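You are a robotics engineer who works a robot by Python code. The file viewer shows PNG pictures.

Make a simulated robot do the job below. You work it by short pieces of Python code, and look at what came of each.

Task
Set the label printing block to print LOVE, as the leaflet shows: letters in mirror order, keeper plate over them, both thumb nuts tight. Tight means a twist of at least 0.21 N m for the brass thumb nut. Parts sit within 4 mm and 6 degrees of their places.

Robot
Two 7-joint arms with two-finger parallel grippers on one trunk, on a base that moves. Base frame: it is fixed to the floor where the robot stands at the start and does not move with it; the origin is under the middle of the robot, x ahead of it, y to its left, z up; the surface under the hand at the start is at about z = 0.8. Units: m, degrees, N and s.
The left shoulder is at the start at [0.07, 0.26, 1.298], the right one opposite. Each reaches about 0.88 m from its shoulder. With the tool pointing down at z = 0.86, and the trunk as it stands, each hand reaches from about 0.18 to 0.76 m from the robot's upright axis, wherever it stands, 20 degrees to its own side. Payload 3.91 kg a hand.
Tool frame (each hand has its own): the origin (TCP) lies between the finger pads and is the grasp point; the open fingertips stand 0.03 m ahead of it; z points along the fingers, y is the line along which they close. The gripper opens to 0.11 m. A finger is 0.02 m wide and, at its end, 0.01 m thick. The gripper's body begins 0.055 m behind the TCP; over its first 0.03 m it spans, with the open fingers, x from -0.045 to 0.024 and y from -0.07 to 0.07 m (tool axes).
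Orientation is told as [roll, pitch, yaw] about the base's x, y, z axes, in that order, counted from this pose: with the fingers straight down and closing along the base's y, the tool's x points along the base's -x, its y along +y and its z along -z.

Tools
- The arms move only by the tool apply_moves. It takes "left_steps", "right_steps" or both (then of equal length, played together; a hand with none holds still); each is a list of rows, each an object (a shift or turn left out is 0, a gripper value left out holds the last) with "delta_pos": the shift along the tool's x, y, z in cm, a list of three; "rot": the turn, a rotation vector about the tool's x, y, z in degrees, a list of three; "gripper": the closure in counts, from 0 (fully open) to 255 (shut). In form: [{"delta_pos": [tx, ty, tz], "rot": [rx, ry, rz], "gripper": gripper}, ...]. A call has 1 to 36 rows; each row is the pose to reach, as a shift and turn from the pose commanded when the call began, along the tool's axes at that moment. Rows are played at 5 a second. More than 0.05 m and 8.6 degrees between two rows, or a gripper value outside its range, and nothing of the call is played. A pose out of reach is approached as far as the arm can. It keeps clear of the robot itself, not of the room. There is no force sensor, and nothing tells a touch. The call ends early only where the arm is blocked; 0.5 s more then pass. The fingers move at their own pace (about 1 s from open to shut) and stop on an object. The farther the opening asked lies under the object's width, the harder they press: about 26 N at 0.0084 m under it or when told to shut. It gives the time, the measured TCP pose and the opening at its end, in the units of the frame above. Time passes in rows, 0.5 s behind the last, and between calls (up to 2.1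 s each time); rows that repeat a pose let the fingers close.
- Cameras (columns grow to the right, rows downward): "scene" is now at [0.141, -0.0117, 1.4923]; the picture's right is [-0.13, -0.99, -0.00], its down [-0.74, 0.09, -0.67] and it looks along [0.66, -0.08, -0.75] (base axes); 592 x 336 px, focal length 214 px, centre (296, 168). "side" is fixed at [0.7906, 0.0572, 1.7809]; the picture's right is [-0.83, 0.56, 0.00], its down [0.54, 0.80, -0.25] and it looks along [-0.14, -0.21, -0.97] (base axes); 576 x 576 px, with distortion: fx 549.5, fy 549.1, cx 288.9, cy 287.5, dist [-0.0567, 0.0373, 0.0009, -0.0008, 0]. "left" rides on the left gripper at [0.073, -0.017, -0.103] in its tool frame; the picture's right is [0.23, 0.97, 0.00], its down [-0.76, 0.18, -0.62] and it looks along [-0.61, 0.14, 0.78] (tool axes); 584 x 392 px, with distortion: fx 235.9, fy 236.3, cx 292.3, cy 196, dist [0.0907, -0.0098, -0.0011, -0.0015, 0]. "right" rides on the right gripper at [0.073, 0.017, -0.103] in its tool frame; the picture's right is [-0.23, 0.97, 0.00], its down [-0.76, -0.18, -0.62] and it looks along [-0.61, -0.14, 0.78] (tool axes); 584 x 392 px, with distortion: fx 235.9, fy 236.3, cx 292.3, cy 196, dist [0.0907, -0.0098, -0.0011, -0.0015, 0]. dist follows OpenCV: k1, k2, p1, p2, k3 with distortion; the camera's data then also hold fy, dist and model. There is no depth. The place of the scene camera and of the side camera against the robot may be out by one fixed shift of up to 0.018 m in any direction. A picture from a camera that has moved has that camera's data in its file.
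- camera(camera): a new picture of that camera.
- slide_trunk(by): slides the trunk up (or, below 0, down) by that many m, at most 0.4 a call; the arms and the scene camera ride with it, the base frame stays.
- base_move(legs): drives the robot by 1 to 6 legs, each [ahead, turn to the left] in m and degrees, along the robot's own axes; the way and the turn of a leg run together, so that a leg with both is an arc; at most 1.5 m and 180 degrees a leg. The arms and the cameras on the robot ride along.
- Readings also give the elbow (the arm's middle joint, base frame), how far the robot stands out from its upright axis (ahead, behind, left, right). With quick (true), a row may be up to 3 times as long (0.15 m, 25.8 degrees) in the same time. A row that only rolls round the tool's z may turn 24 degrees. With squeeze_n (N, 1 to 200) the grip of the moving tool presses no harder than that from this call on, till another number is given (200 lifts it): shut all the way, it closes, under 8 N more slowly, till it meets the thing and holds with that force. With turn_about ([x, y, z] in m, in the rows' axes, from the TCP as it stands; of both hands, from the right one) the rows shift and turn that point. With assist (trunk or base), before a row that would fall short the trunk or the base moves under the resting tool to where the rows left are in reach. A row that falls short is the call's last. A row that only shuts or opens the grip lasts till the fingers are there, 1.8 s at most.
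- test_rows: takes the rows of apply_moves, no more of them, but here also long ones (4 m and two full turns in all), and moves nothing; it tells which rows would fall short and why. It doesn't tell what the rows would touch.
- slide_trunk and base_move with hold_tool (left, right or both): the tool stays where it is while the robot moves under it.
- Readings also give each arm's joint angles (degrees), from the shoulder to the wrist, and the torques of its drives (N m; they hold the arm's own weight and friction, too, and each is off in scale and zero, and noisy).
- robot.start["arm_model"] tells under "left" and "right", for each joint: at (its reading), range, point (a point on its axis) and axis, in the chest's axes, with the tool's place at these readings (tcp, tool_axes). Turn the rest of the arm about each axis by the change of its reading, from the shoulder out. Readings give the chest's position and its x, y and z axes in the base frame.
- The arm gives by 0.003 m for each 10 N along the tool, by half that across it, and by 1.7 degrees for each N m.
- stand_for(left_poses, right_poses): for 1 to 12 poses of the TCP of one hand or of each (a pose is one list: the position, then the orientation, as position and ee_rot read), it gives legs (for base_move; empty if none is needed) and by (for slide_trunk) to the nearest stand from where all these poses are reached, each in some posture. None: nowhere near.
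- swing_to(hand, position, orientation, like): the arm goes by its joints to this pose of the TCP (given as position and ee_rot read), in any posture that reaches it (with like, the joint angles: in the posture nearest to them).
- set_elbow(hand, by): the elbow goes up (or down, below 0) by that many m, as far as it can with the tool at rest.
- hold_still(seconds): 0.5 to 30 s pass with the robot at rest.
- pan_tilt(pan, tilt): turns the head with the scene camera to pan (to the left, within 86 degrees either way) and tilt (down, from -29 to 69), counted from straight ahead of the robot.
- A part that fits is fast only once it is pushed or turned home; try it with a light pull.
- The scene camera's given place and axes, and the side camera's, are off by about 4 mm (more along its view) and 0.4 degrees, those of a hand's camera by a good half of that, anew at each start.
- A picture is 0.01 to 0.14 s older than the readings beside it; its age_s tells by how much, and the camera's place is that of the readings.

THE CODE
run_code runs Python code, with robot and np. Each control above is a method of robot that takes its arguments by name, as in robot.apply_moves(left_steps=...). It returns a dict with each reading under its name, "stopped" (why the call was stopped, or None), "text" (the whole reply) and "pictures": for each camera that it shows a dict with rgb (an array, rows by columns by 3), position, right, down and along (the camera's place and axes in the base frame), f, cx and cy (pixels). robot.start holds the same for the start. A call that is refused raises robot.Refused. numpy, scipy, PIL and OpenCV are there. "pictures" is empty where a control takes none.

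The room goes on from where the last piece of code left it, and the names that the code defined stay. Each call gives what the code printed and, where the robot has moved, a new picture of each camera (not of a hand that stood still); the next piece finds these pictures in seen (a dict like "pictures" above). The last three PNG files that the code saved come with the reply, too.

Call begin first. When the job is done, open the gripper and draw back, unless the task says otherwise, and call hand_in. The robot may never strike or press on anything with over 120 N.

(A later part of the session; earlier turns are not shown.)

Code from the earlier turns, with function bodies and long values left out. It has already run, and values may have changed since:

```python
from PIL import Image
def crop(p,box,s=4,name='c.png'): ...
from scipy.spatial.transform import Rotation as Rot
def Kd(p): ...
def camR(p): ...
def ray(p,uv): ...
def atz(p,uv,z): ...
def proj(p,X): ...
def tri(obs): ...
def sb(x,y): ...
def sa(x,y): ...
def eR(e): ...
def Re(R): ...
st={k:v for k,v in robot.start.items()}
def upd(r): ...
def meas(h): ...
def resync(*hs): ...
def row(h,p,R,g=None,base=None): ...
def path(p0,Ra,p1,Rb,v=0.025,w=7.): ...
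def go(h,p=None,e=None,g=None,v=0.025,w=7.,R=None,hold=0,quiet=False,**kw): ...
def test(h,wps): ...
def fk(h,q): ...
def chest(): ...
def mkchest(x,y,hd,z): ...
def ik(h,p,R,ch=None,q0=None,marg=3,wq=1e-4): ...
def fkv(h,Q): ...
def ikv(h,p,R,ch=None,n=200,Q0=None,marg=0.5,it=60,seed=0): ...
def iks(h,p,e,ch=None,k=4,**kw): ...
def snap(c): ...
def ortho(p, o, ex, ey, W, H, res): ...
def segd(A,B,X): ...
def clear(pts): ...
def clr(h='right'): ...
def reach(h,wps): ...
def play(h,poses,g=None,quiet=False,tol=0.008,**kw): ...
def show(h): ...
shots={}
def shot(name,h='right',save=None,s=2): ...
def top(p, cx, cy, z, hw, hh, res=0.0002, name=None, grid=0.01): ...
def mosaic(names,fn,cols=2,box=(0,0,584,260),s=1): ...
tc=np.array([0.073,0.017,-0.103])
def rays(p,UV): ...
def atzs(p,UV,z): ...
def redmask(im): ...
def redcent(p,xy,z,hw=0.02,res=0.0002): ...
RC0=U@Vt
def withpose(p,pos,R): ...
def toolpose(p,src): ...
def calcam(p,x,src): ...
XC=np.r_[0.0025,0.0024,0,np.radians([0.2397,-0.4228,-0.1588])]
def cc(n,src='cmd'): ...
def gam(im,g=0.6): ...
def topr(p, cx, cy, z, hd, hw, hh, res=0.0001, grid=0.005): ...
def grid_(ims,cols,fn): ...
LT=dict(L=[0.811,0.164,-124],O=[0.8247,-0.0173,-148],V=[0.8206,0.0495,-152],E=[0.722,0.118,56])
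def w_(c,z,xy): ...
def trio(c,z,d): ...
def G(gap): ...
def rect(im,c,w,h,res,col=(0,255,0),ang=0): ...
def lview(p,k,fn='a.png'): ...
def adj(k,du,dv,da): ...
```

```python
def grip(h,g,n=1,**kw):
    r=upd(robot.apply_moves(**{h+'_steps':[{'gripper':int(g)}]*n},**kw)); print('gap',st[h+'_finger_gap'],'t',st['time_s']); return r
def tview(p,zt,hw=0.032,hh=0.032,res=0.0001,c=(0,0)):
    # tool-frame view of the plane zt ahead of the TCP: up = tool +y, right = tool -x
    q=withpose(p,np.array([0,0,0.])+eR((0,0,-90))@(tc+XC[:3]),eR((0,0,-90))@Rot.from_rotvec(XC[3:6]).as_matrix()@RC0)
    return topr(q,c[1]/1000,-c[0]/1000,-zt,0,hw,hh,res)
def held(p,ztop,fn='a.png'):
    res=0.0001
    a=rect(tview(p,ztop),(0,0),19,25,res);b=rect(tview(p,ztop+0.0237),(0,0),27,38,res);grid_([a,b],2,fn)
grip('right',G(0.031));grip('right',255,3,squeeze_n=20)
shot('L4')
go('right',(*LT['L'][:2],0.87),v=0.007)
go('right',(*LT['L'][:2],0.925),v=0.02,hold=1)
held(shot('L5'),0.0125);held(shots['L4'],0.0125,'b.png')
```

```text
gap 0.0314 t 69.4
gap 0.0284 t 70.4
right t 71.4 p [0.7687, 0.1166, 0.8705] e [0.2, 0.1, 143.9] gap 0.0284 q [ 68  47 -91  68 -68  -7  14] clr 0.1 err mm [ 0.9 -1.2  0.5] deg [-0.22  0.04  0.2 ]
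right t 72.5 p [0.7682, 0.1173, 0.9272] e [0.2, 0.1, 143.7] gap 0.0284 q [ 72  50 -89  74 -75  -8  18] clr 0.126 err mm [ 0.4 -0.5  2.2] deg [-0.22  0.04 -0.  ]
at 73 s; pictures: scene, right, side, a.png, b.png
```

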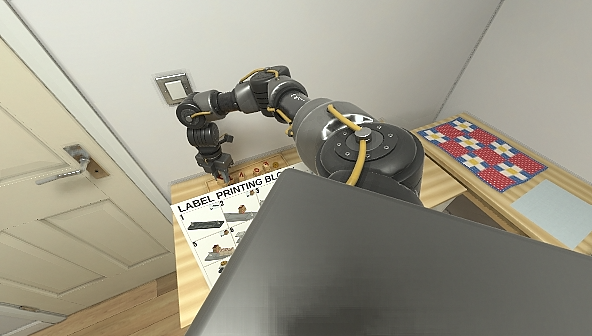

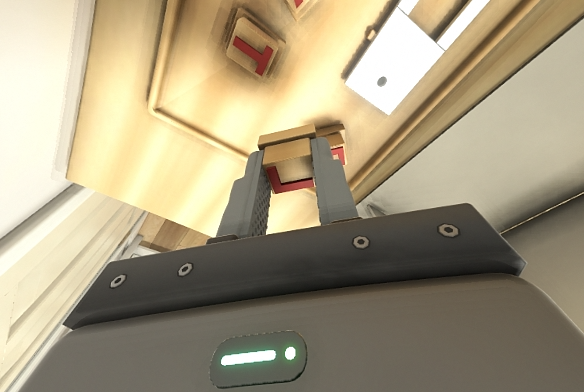

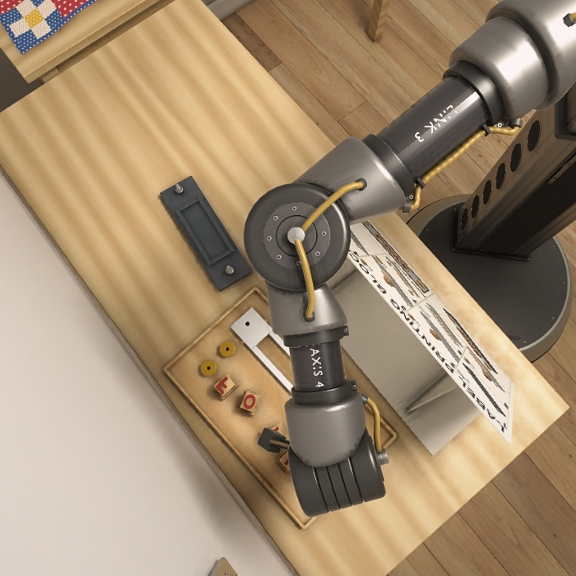

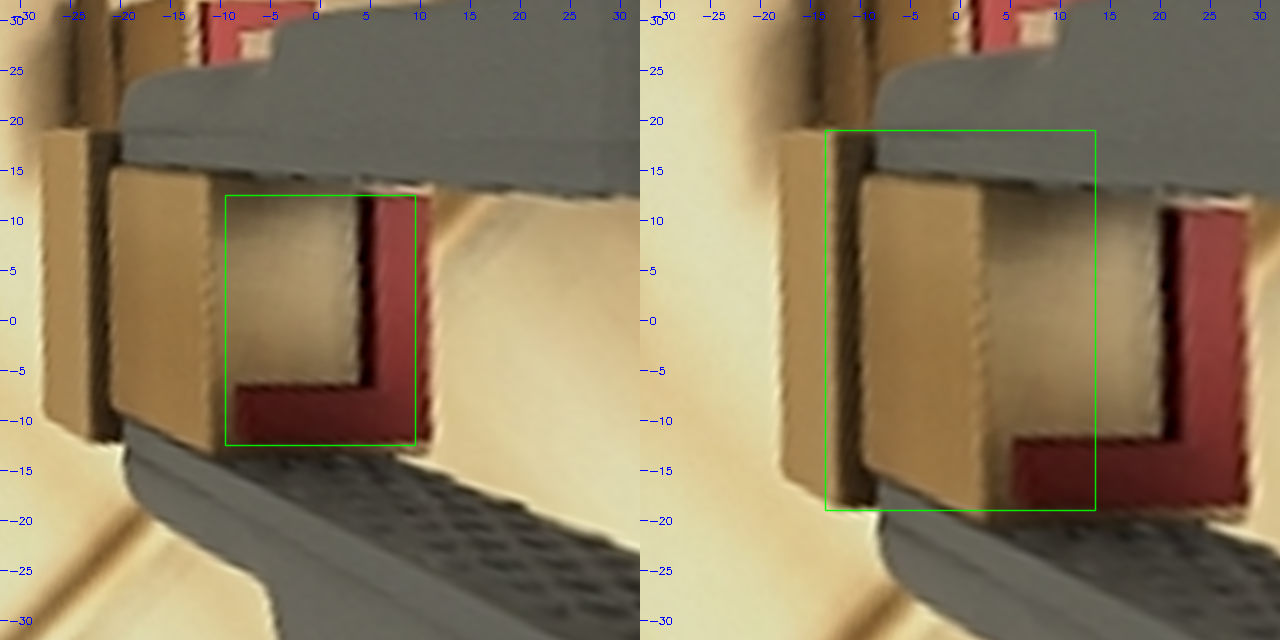

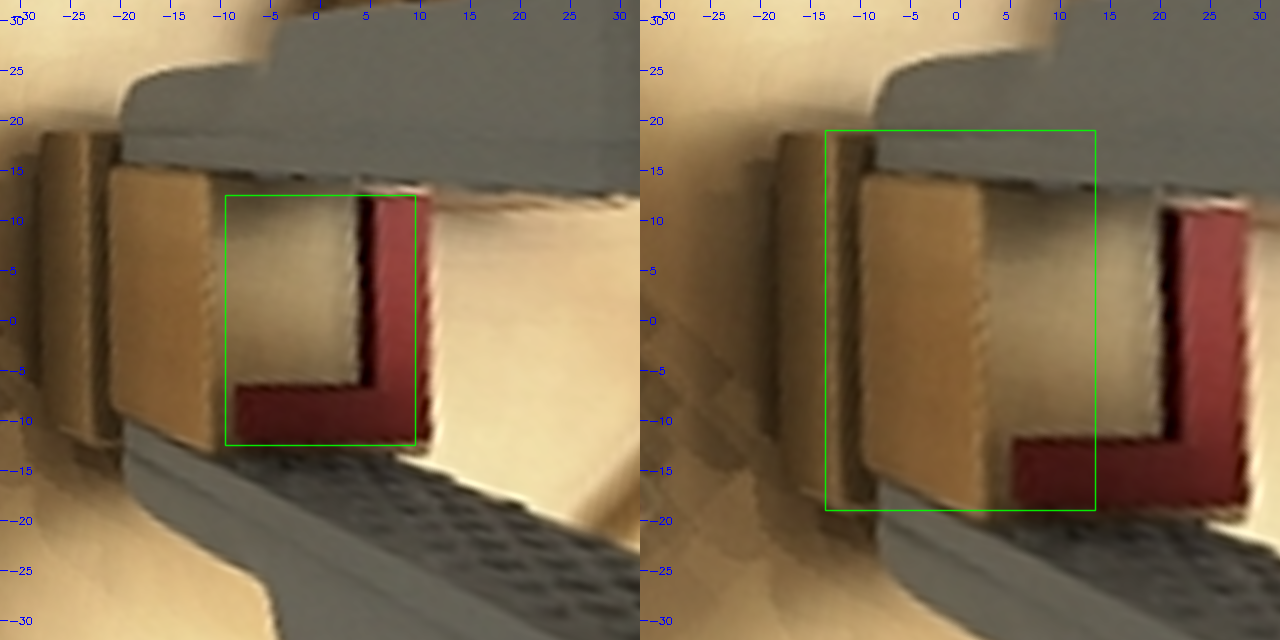

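```python
B=[0.7248,-0.3252,-1.85]
def bp(u,v,z): return w_(B,z,(u,v))
def bview(p,u=0,z=0.8155,hw=0.065,hh=0.036,res=0.0001,fn='a.png',ex=None):
    c=bp(u,0,z);im=gam(topr(cc(p),c[0],c[1],z,B[2],hw,hh,res),0.65)
    raw=im.copy()
    for w,h in((113,39.5),(127,54)): rect(im,(-u,0),w,h,res)
    if fn: Image.fromarray(im).save(fn)
    return raw
go('right',(0.79,0.0,0.93),(0,0,170),w=8)
go('right',(0.77,-0.25,0.93),(0,0,250),w=8)
go('right',bp(40,0,0.92),(0,0,B[2]+270))
go('right',bp(40,0,0.88),v=0.012,hold=3)
bview(shot('L6'),10);
```

```text
right t 74.1 p [0.7897, -0.0018, 0.9327] e [-0.1, 0.1, 170.2] gap 0.0284 q [ 72  66 -91  83 -71  -5 -16] clr 0.142 err mm [-0.3 -1.8  2.7] deg [ 0.08 -0.12  0.2 ]
right t 76.8 p [0.7724, -0.2493, 0.9298] e [-0.2, 0.0, -109.7] gap 0.0284 q [  67   93 -101   87  -56    3 -118] clr 0.123 err mm [ 2.4  0.7 -0.2] deg [0.07 0.19 0.3 ]
right t 78.3 p [0.7254, -0.3659, 0.9227] e [0.2, 0.0, -91.5] gap 0.0284 q [  59  104 -108   87  -42    9 -144] clr 0.155 err mm [ 1.9 -0.7  2.7] deg [-0.01 -0.2   0.35]
right t 80.0 p [0.7251, -0.3657, 0.8815] e [0.1, -0.1, -91.5] gap 0.0284 q [  57   99 -116   83  -32   11 -141] clr 0.151 err mm [ 1.6 -0.5  1.5] deg [-0.1  -0.1   0.35]
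at 80 s; pictures: scene, right, side, a.png
```

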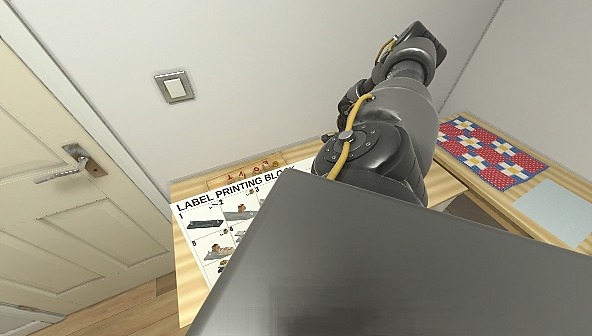

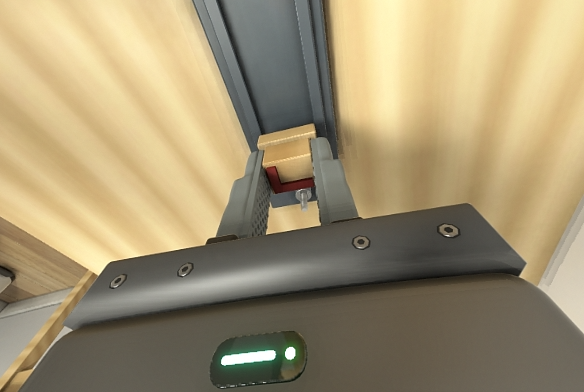

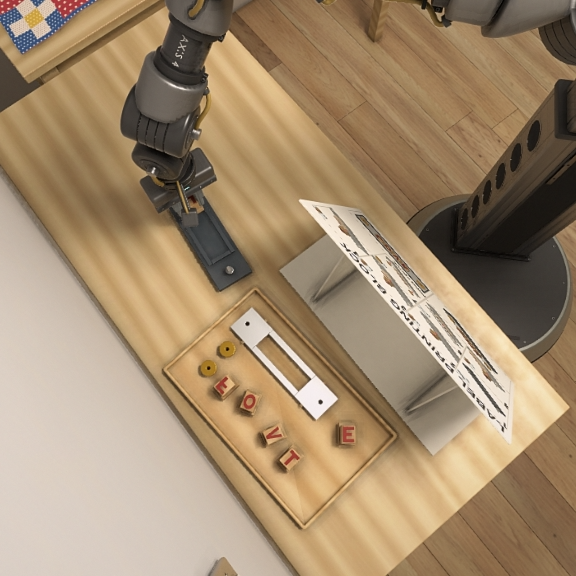

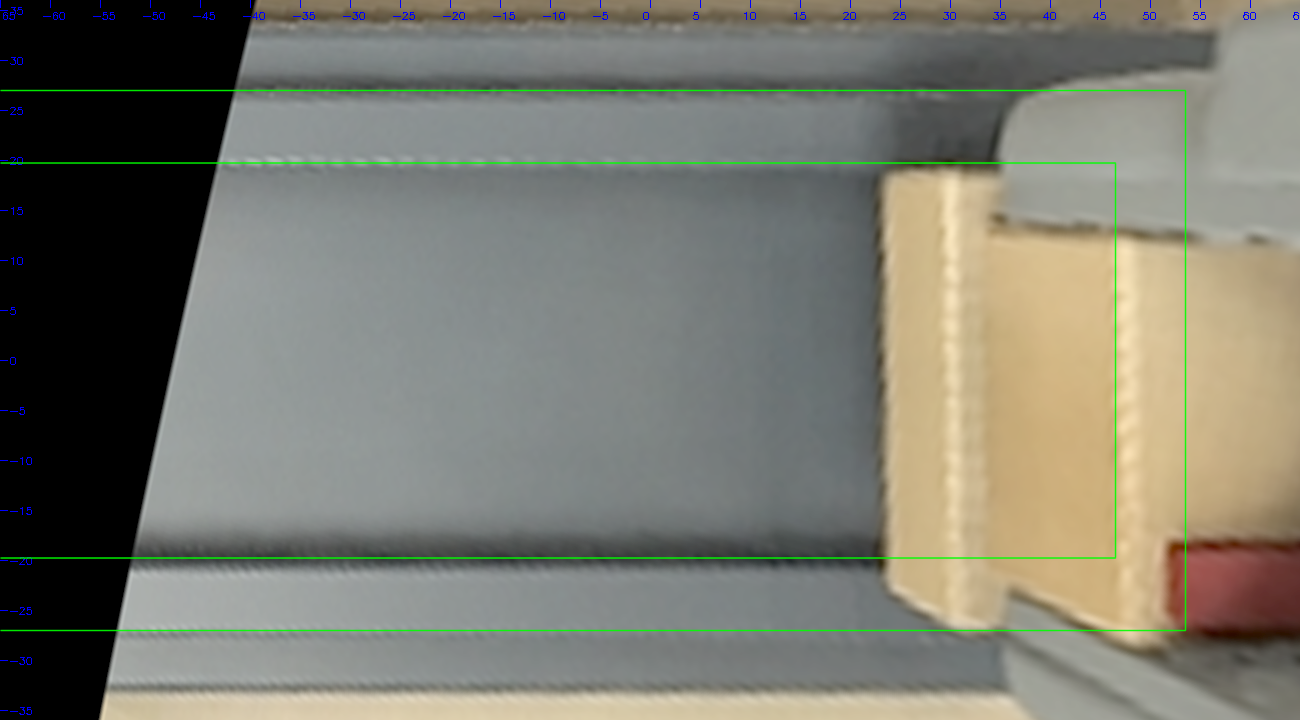

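```python
go('right',bp(39.5,-0.6,0.8675),v=0.005,hold=3)
im=bview(shot('L7'),10,fn=None);Image.fromarray(im).save('a.png')
print(st['right_joint torques'])
```

```text
right t 81.3 p [0.7248, -0.3656, 0.8677] e [0.1, -0.1, -91.5] gap 0.0284 q [  56   97 -118   82  -29   11 -140] clr 0.147 err mm [ 1.9 -0.9  0.2] deg [-0.1  -0.1   0.35]
[0.1, 13.64, 4.15, -3.0, 0.0, -0.01, 0.05]
at 81 s; pictures: scene, right, side, a.png
```

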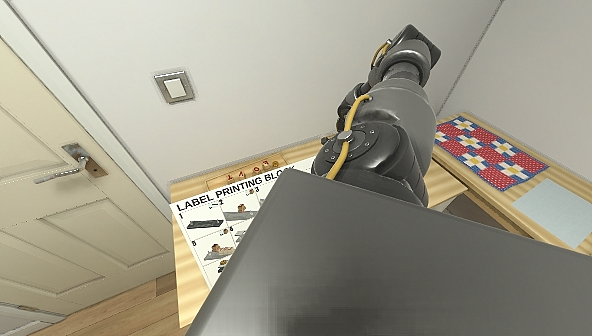

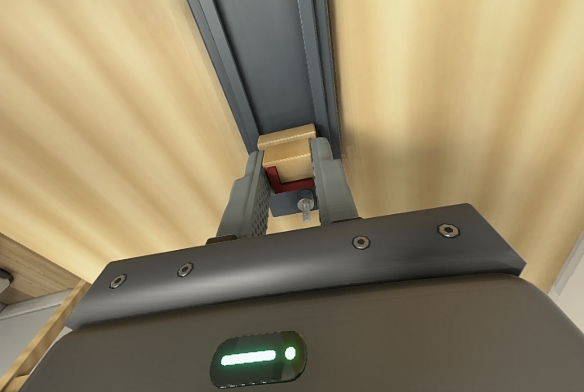

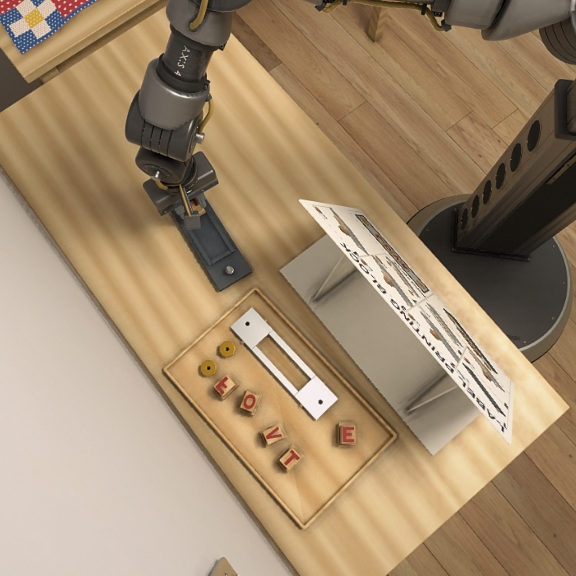

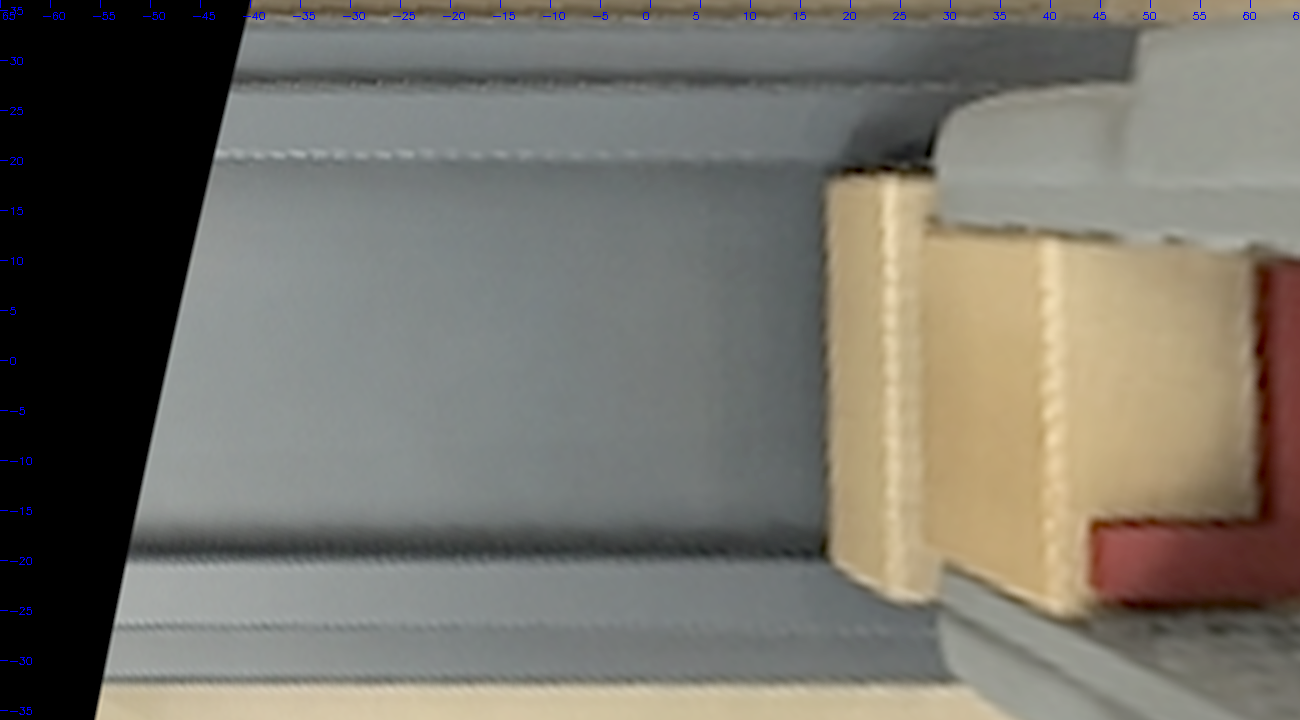

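```python
def tq(h='right'): return np.array(st[h+'_joint torques'])
def wrench(dt,h='right'):
    c,Rc=chest();t,Rt,pts,ax=fk(h,st[h+'_joint angles'])
    J=np.cross(ax,t-pts)@Rc.T
    return -np.linalg.lstsq(J[:6],dt[:6],rcond=None)[0]
go('right',bp(39.5,0,0.8665),(0,0,B[2]+270-0.3),hold=2);t0=tq()
for z in (0.864,0.862,0.8605):
    go('right',bp(39.5,0,z),hold=1);print(tq(),wrench(tq()-t0).round(1))
im=bview(shot('L8'),10,fn=None);Image.fromarray(im).save('a.png')
held(shots['L8'],0.0125,'b.png')
```

```text
right t 82.0 p [0.7259, -0.3658, 0.8691] e [0.1, -0.3, -92.1] gap 0.0284 q [  56   97 -118   81  -29   11 -139] clr 0.147 err mm [ 2.4 -1.1  2.6] deg [-0.3  -0.09  0.05]
right t 82.6 p [0.7256, -0.3661, 0.8645] e [0.1, -0.3, -92.1] gap 0.0284 q [  56   96 -118   81  -28   11 -139] clr 0.147 err mm [ 2.1 -1.4  0.5] deg [-0.3  -0.09  0.05]
[ 0.11 13.16  3.02 -3.62  0.14  0.04  0.06] [ 1.6 -0.   0.1]
right t 83.1 p [0.7255, -0.3653, 0.8626] e [0.1, -0.3, -92.1] gap 0.0284 q [  56   96 -119   81  -28   11 -139] clr 0.146 err mm [ 2.  -0.6  0.6] deg [-0.3  -0.09  0.05]
[ 0.16 13.27  3.35 -4.35 -0.07 -0.06  0.07] [0.3 0.7 0.5]
right t 83.6 p [0.7245, -0.3663, 0.8618] e [0.0, -0.3, -92.2] gap 0.0284 q [  56   96 -119   81  -28   11 -139] clr 0.145 err mm [ 1.  -1.6  1.3] deg [-0.3   0.01 -0.05]
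[ 0.94 12.98  3.3  -3.55  0.01  0.    0.  ] [ 1.2 -0.8 -0.9]
at 84 s; pictures: scene, right, side, a.png, b.png
```

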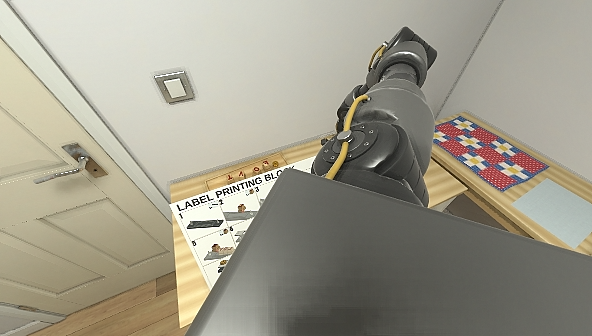

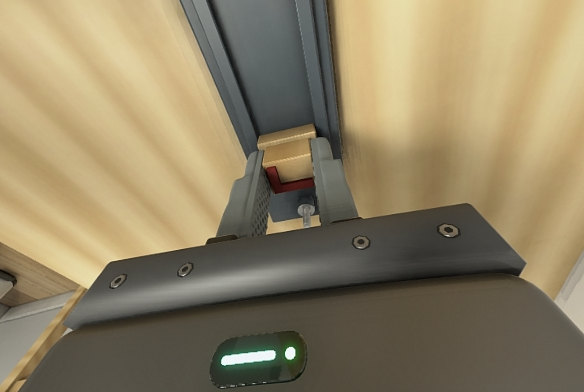

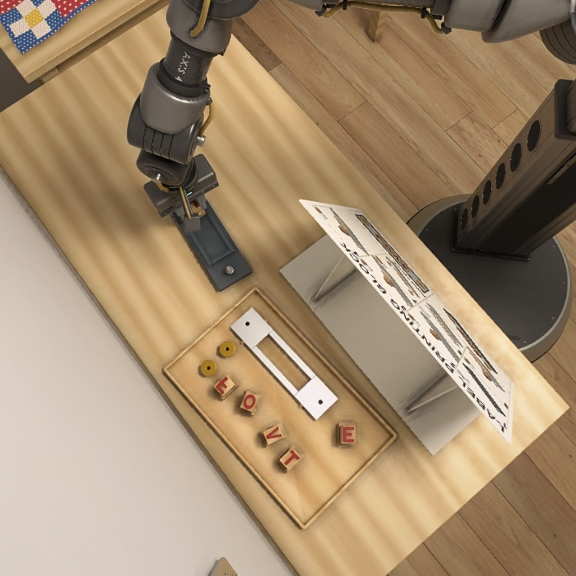

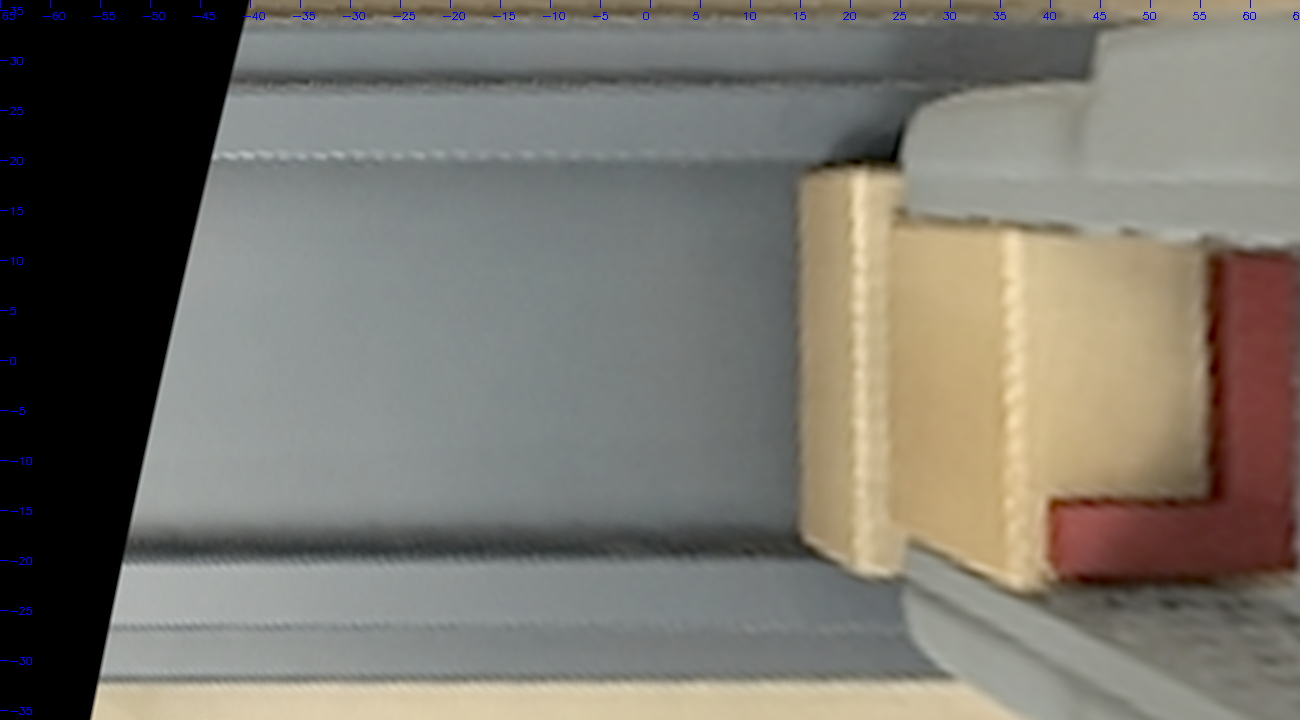

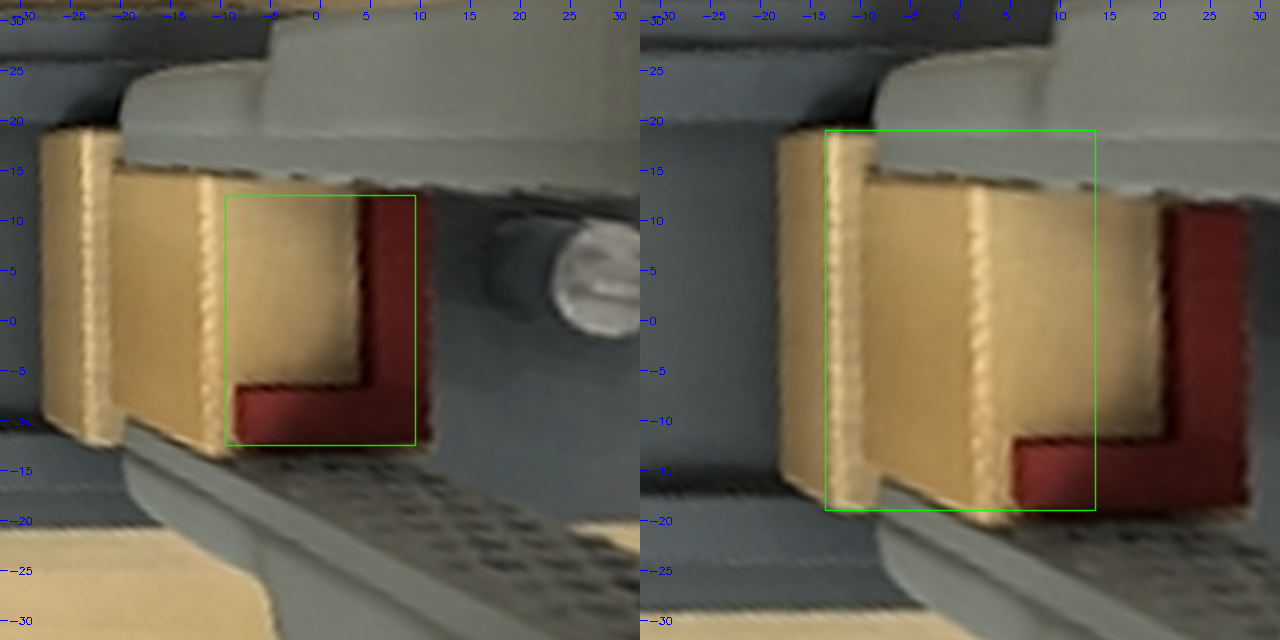

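```python
for z in (0.859,0.8575,0.856,0.8545):
    go('right',bp(39.5,0,z),hold=1);w=wrench(tq()-t0);print(tq(),w.round(1))
    if abs(w[2])>4: break
im=bview(shot('L9'),10,fn=None);Image.fromarray(im).save('a.png')
held(shots['L9'],0.0125,'b.png')
```

```text
right t 84.1 p [0.7244, -0.3656, 0.8606] e [0.0, -0.3, -92.2] gap 0.0284 q [  56   96 -119   80  -27   11 -138] clr 0.145 err mm [ 0.9 -0.9  1.6] deg [-0.3   0.01 -0.05]
[ 0.17 13.28  3.62 -3.46  0.12 -0.04  0.05] [ 1.7 -0.6 -1.6]
right t 84.6 p [0.7245, -0.3657, 0.8603] e [0.1, -0.2, -92.2] gap 0.0284 q [  56   95 -119   80  -27   12 -138] clr 0.144 err mm [ 1.  -1.   2.8] deg [-0.2  -0.09 -0.05]
[ 0.5  12.18  2.63 -3.51 -0.02  0.04  0.04] [ 1.1 -0.2  3.1]
right t 85.1 p [0.7245, -0.3657, 0.8602] e [0.3, -0.1, -92.2] gap 0.0284 q [  55   95 -119   80  -27   12 -138] clr 0.144 err mm [ 1.  -1.   4.2] deg [-0.11 -0.3  -0.05]
[ 0.67 11.92  3.25 -3.7  -0.3   0.09 -0.04] [ 0.5 -0.5  3. ]
right t 85.6 p [0.7244, -0.3657, 0.8601] e [0.3, -0.1, -92.2] gap 0.0284 q [  55   95 -120   80  -26   12 -138] clr 0.143 err mm [ 0.9 -1.   5.6] deg [-0.11 -0.3  -0.05]
[-0.57 10.49  0.85 -2.65 -0.2   0.17  0.08] [ 2.4  0.5 10.8]
at 86 s; pictures: scene, side, a.png, b.png
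```

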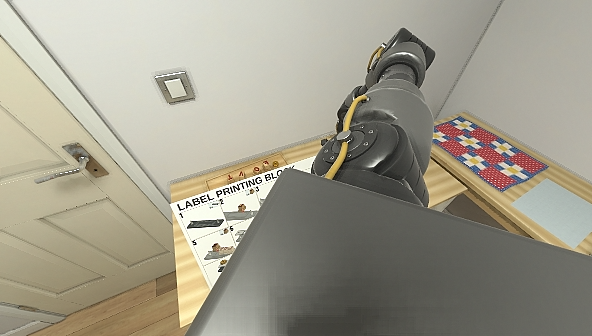

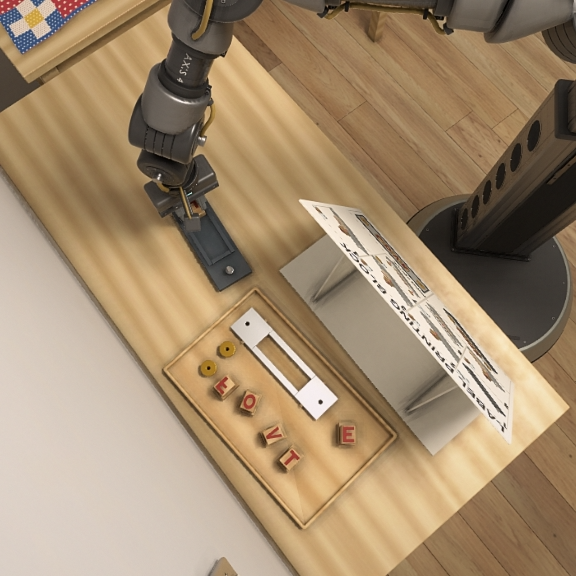

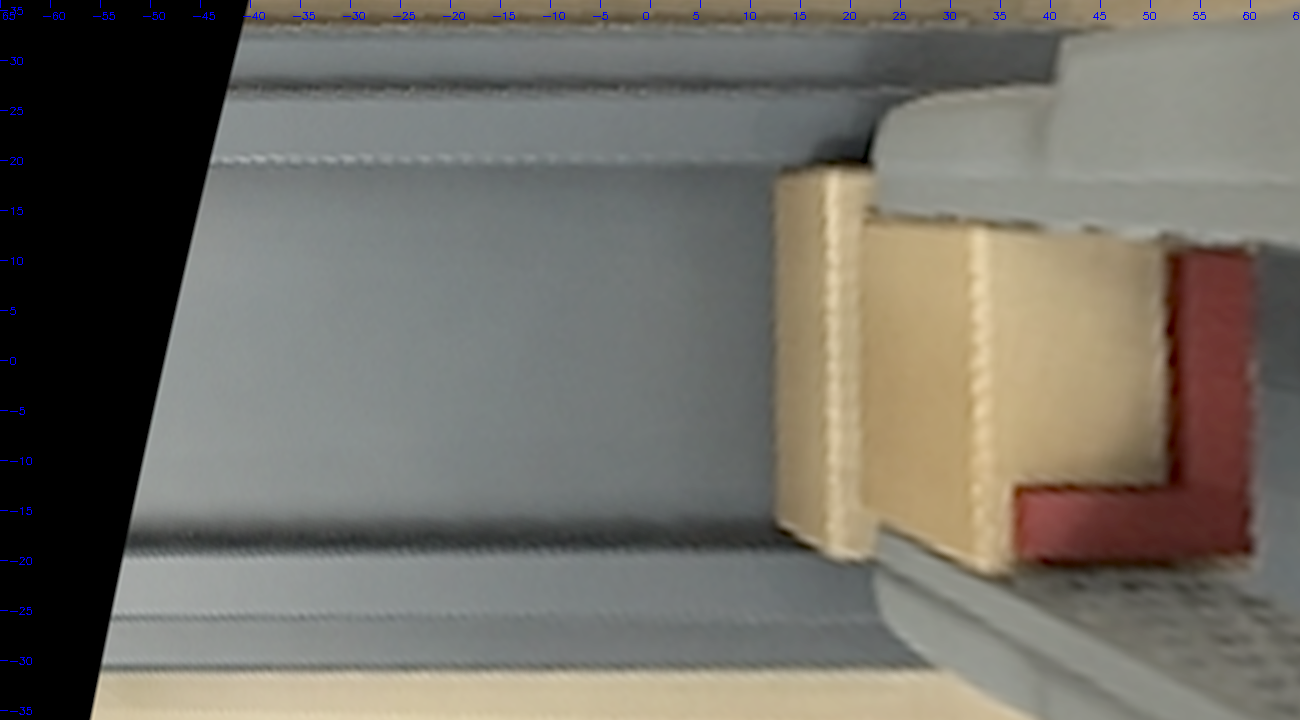

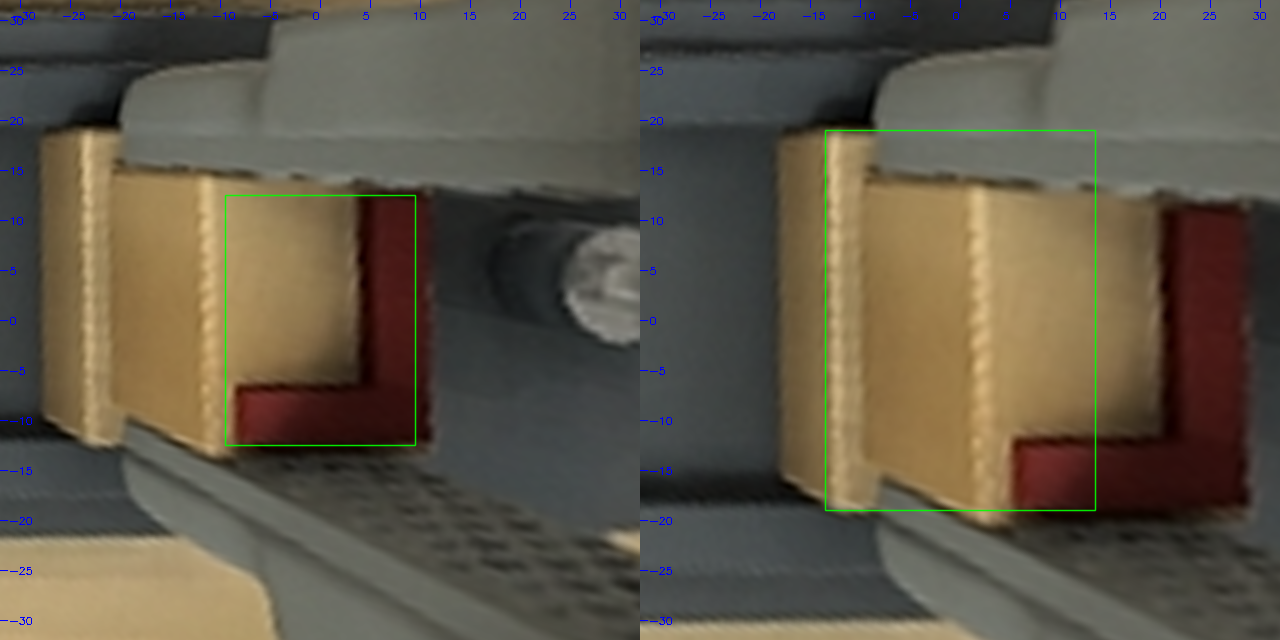

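```python
go('right',bp(39.5,0,0.8598),hold=1);t0=tq()
for u in (41,42,43,44):
    go('right',bp(u,0,0.8598),hold=1);w=wrench(tq()-t0);print(tq(),w.round(1))
held(shot('L10'),0.0125,'b.png')
```

```text
right t 86.2 p [0.7262, -0.3648, 0.8607] e [0.1, -0.2, -92.1] gap 0.0284 q [  55   96 -119   80  -27   12 -138] clr 0.145 err mm [ 2.7 -0.1  0.9] deg [-0.2  -0.09  0.05]
right t 86.7 p [0.7255, -0.3674, 0.862] e [0.2, -0.2, -92.1] gap 0.0284 q [  55   96 -119   80  -27   12 -139] clr 0.145 err mm [ 2.  -1.2  2.2] deg [-0.21 -0.19  0.05]
[ 0.31 13.4   3.81 -3.91  0.04  0.12  0.12] [ 1.1  0.4 -1.5]
right t 87.1 p [0.7244, -0.3677, 0.8594] e [0.2, -0.1, -92.1] gap 0.0284 q [  55   96 -119   80  -27   12 -139] clr 0.146 err mm [ 1.  -0.5 -0.4] deg [-0.11 -0.2   0.05]
[ 0.09 13.53  2.47 -4.52  0.05  0.07  0.  ] [0.5 2.3 1.6]
right t 87.6 p [0.7245, -0.3678, 0.8597] e [0.1, 0.0, -92.0] gap 0.0284 q [  55   96 -119   80  -27   12 -139] clr 0.146 err mm [ 1.1  0.4 -0.1] deg [-0.   -0.1   0.15]
[-0.33 14.71  2.99 -4.88 -0.27 -0.22  0.01] [ 0.8  2.9 -1.8]
right t 88.2 p [0.7248, -0.368, 0.8598] e [0.0, 0.3, -92.1] gap 0.0284 q [  55   96 -119   80  -26   13 -139] clr 0.145 err mm [1.4 1.2 0. ] deg [ 0.3  -0.01  0.05]
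[-0.41 14.98  1.54 -6.31 -0.57 -0.79  0.11] [-1.3  6.   3. ]
at 88 s; pictures: scene, side, b.png
```

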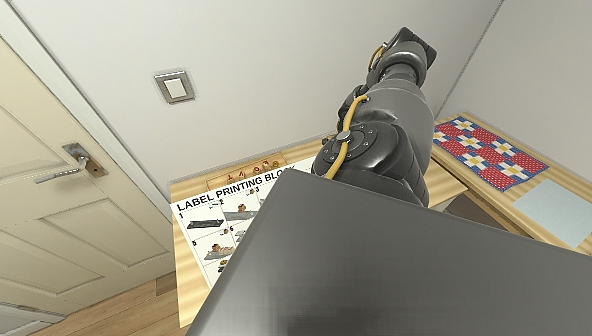

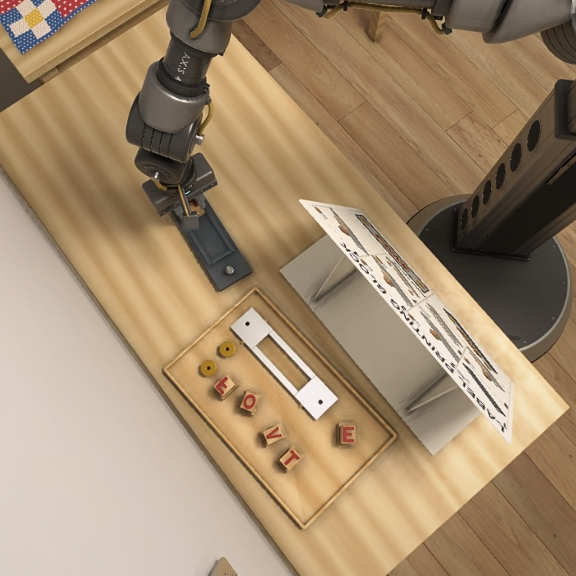

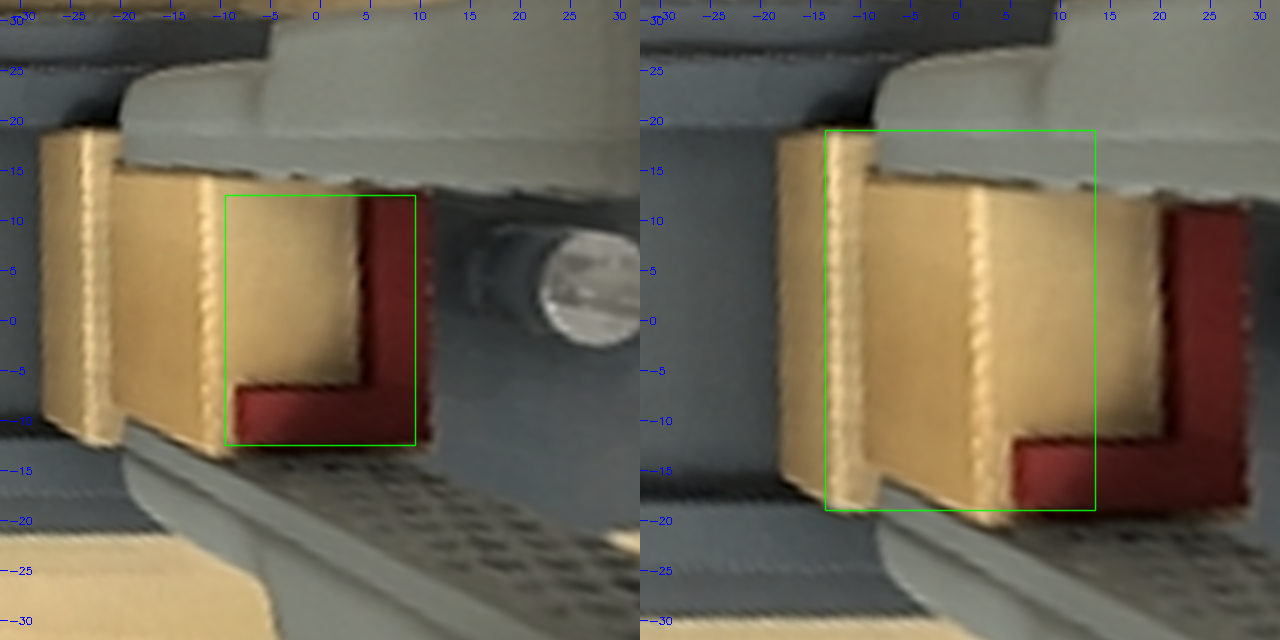

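```python
go('right',bp(41.8,0,0.859),hold=1)
grip('right',G(0.046),2)
go('right',bp(41.8,0,0.885),v=0.01)
go('right',bp(41.8,0,0.90),hold=2)
bview(shot('L11'),10,z=0.823);
```

```text
right t 88.6 p [0.7247, -0.3678, 0.8589] e [0.1, -0.2, -92.1] gap 0.0284 q [  55   95 -119   80  -27   12 -138] clr 0.144 err mm [ 1.2 -0.8 -0.1] deg [-0.2  -0.09  0.05]
gap 0.0461 t 89.6
right t 90.6 p [0.725, -0.3675, 0.8868] e [0.2, -0.2, -92.1] gap 0.0461 q [  56   99 -114   83  -33   11 -141] clr 0.15 err mm [ 1.5 -0.5  1.8] deg [-0.21 -0.19  0.05]
right t 91.5 p [0.7249, -0.3686, 0.9015] e [0.1, -0.2, -92.1] gap 0.0461 q [  56  101 -111   85  -36   10 -142] clr 0.153 err mm [ 1.4 -1.6  1.5] deg [-0.2  -0.09  0.05]
at 92 s; pictures: scene, right, side, a.png
```

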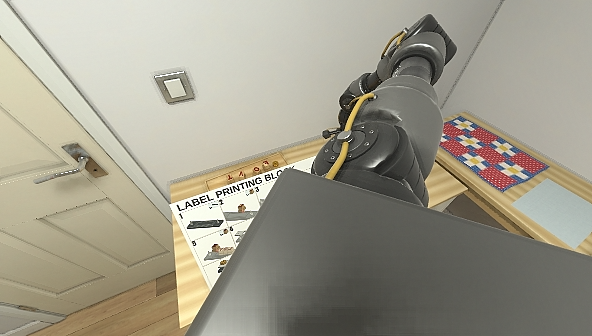

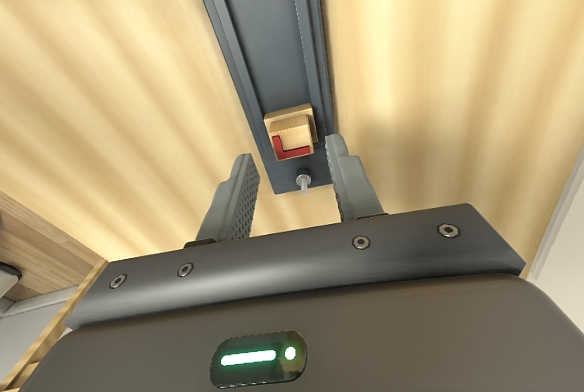

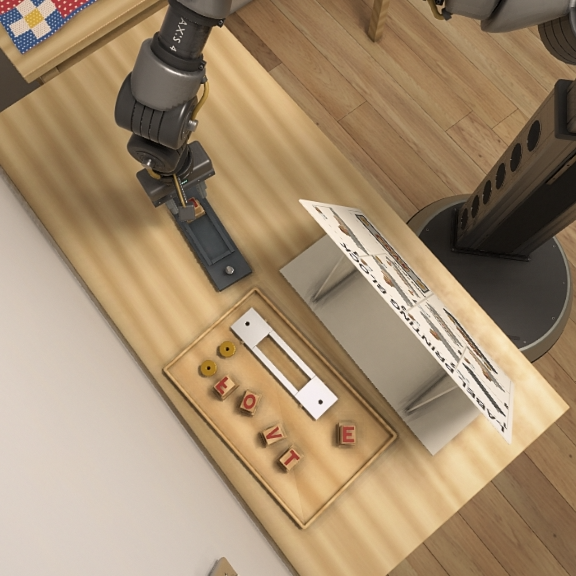

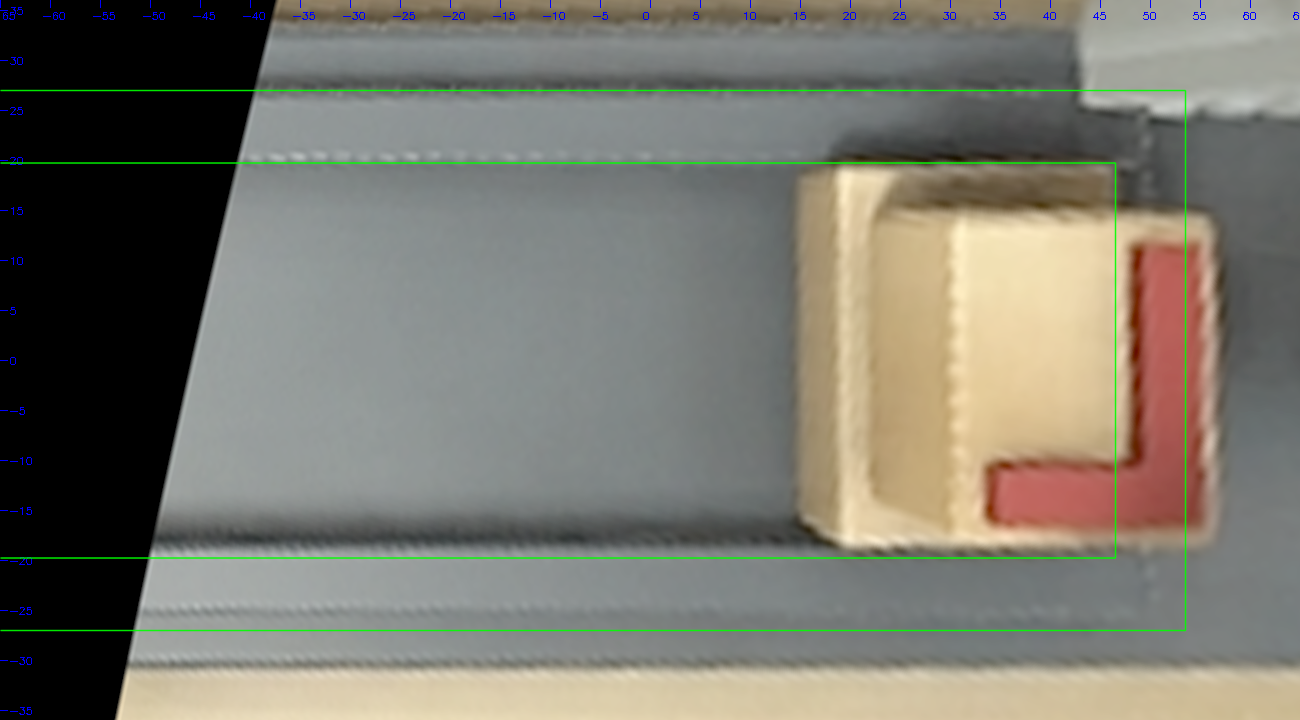

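```python
go('right',bp(41.8,0,0.925),g=G(0.05),quiet=True)
go('right',(0.78,-0.22,0.93),(0,0,200),w=8.4,quiet=True)
go('right',(*LT['O'][:2],0.92),(0,0,LT['O'][2]+270),w=8.4)
go('right',(*LT['O'][:2],0.88),hold=4,v=0.015)
lview(shot('O0'),'O')
```

```text
right t 97.2 p [0.8254, -0.0165, 0.9223] e [0.1, 0.1, 122.1] gap 0.0501 q [ 71  64 -91  71 -70  -2  23] clr 0.132 err mm [0.7 0.8 2.3] deg [-0.14  0.03  0.1 ]
right t 98.6 p [0.8261, -0.0168, 0.8815] e [-0.1, 0.0, 122.3] gap 0.0501 q [ 66  62 -92  67 -65  -2  21] clr 0.115 err mm [1.4 0.5 1.5] deg [ 0.05 -0.08  0.3 ]
at 99 s; pictures: scene, right, side, a.png
```

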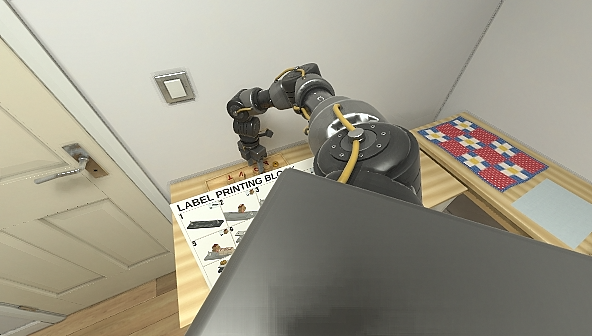

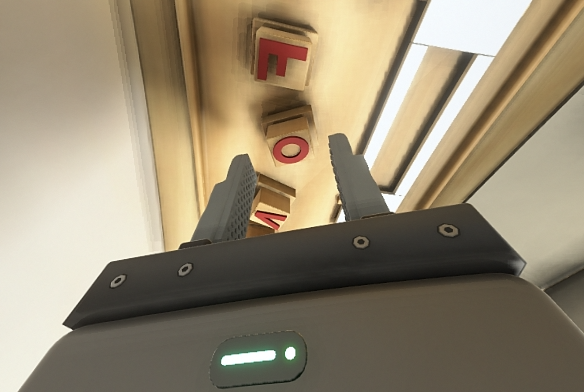

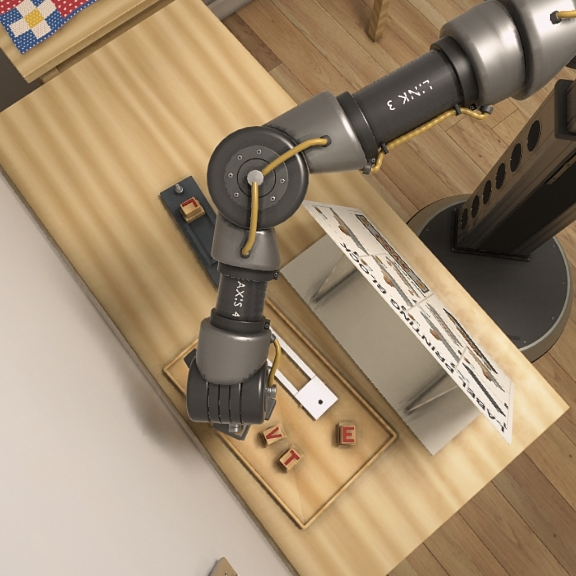

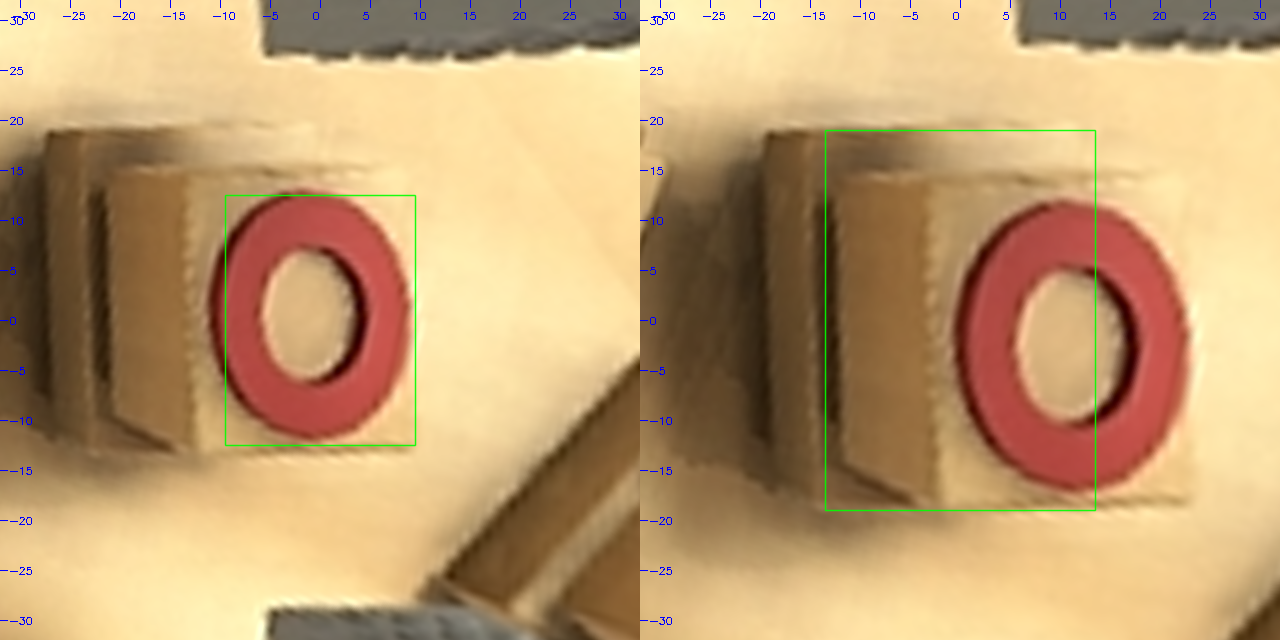

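```python
def pick(k,off=270):
    go('right',(*LT[k][:2],0.87),(0,0,LT[k][2]+off),v=0.01,quiet=True)
    go('right',(*LT[k][:2],0.851),hold=2,v=0.006)
    grip('right',G(0.031));grip('right',255,3,squeeze_n=20)
    assert 0.027<st['right_finger_gap']<0.030
    go('right',(*LT[k][:2],0.87),v=0.007,quiet=True)
    go('right',(*LT[k][:2],0.925),v=0.02,hold=1)
    held(shot(k+'h'),0.0125)
adj('O',-0.4,0.6,1.5);pick('O')
```

```text
right t 100.6 p [0.827, -0.0187, 0.8522] e [0.1, 0.0, 123.5] gap 0.0501 q [ 63  59 -92  62 -61   0  18] clr 0.1 err mm [ 2.6 -0.7  1.2] deg [-0.06  0.08 -0.  ]
gap 0.0308 t 101.7
gap 0.0279 t 102.9
right t 105.0 p [0.8261, -0.0182, 0.9262] e [0.2, 0.0, 123.5] gap 0.0279 q [ 71  64 -89  71 -72  -2  21] clr 0.134 err mm [ 1.7 -0.2  1.2] deg [-0.11  0.17  0.  ]
at 105 s; pictures: scene, right, side, a.png
```

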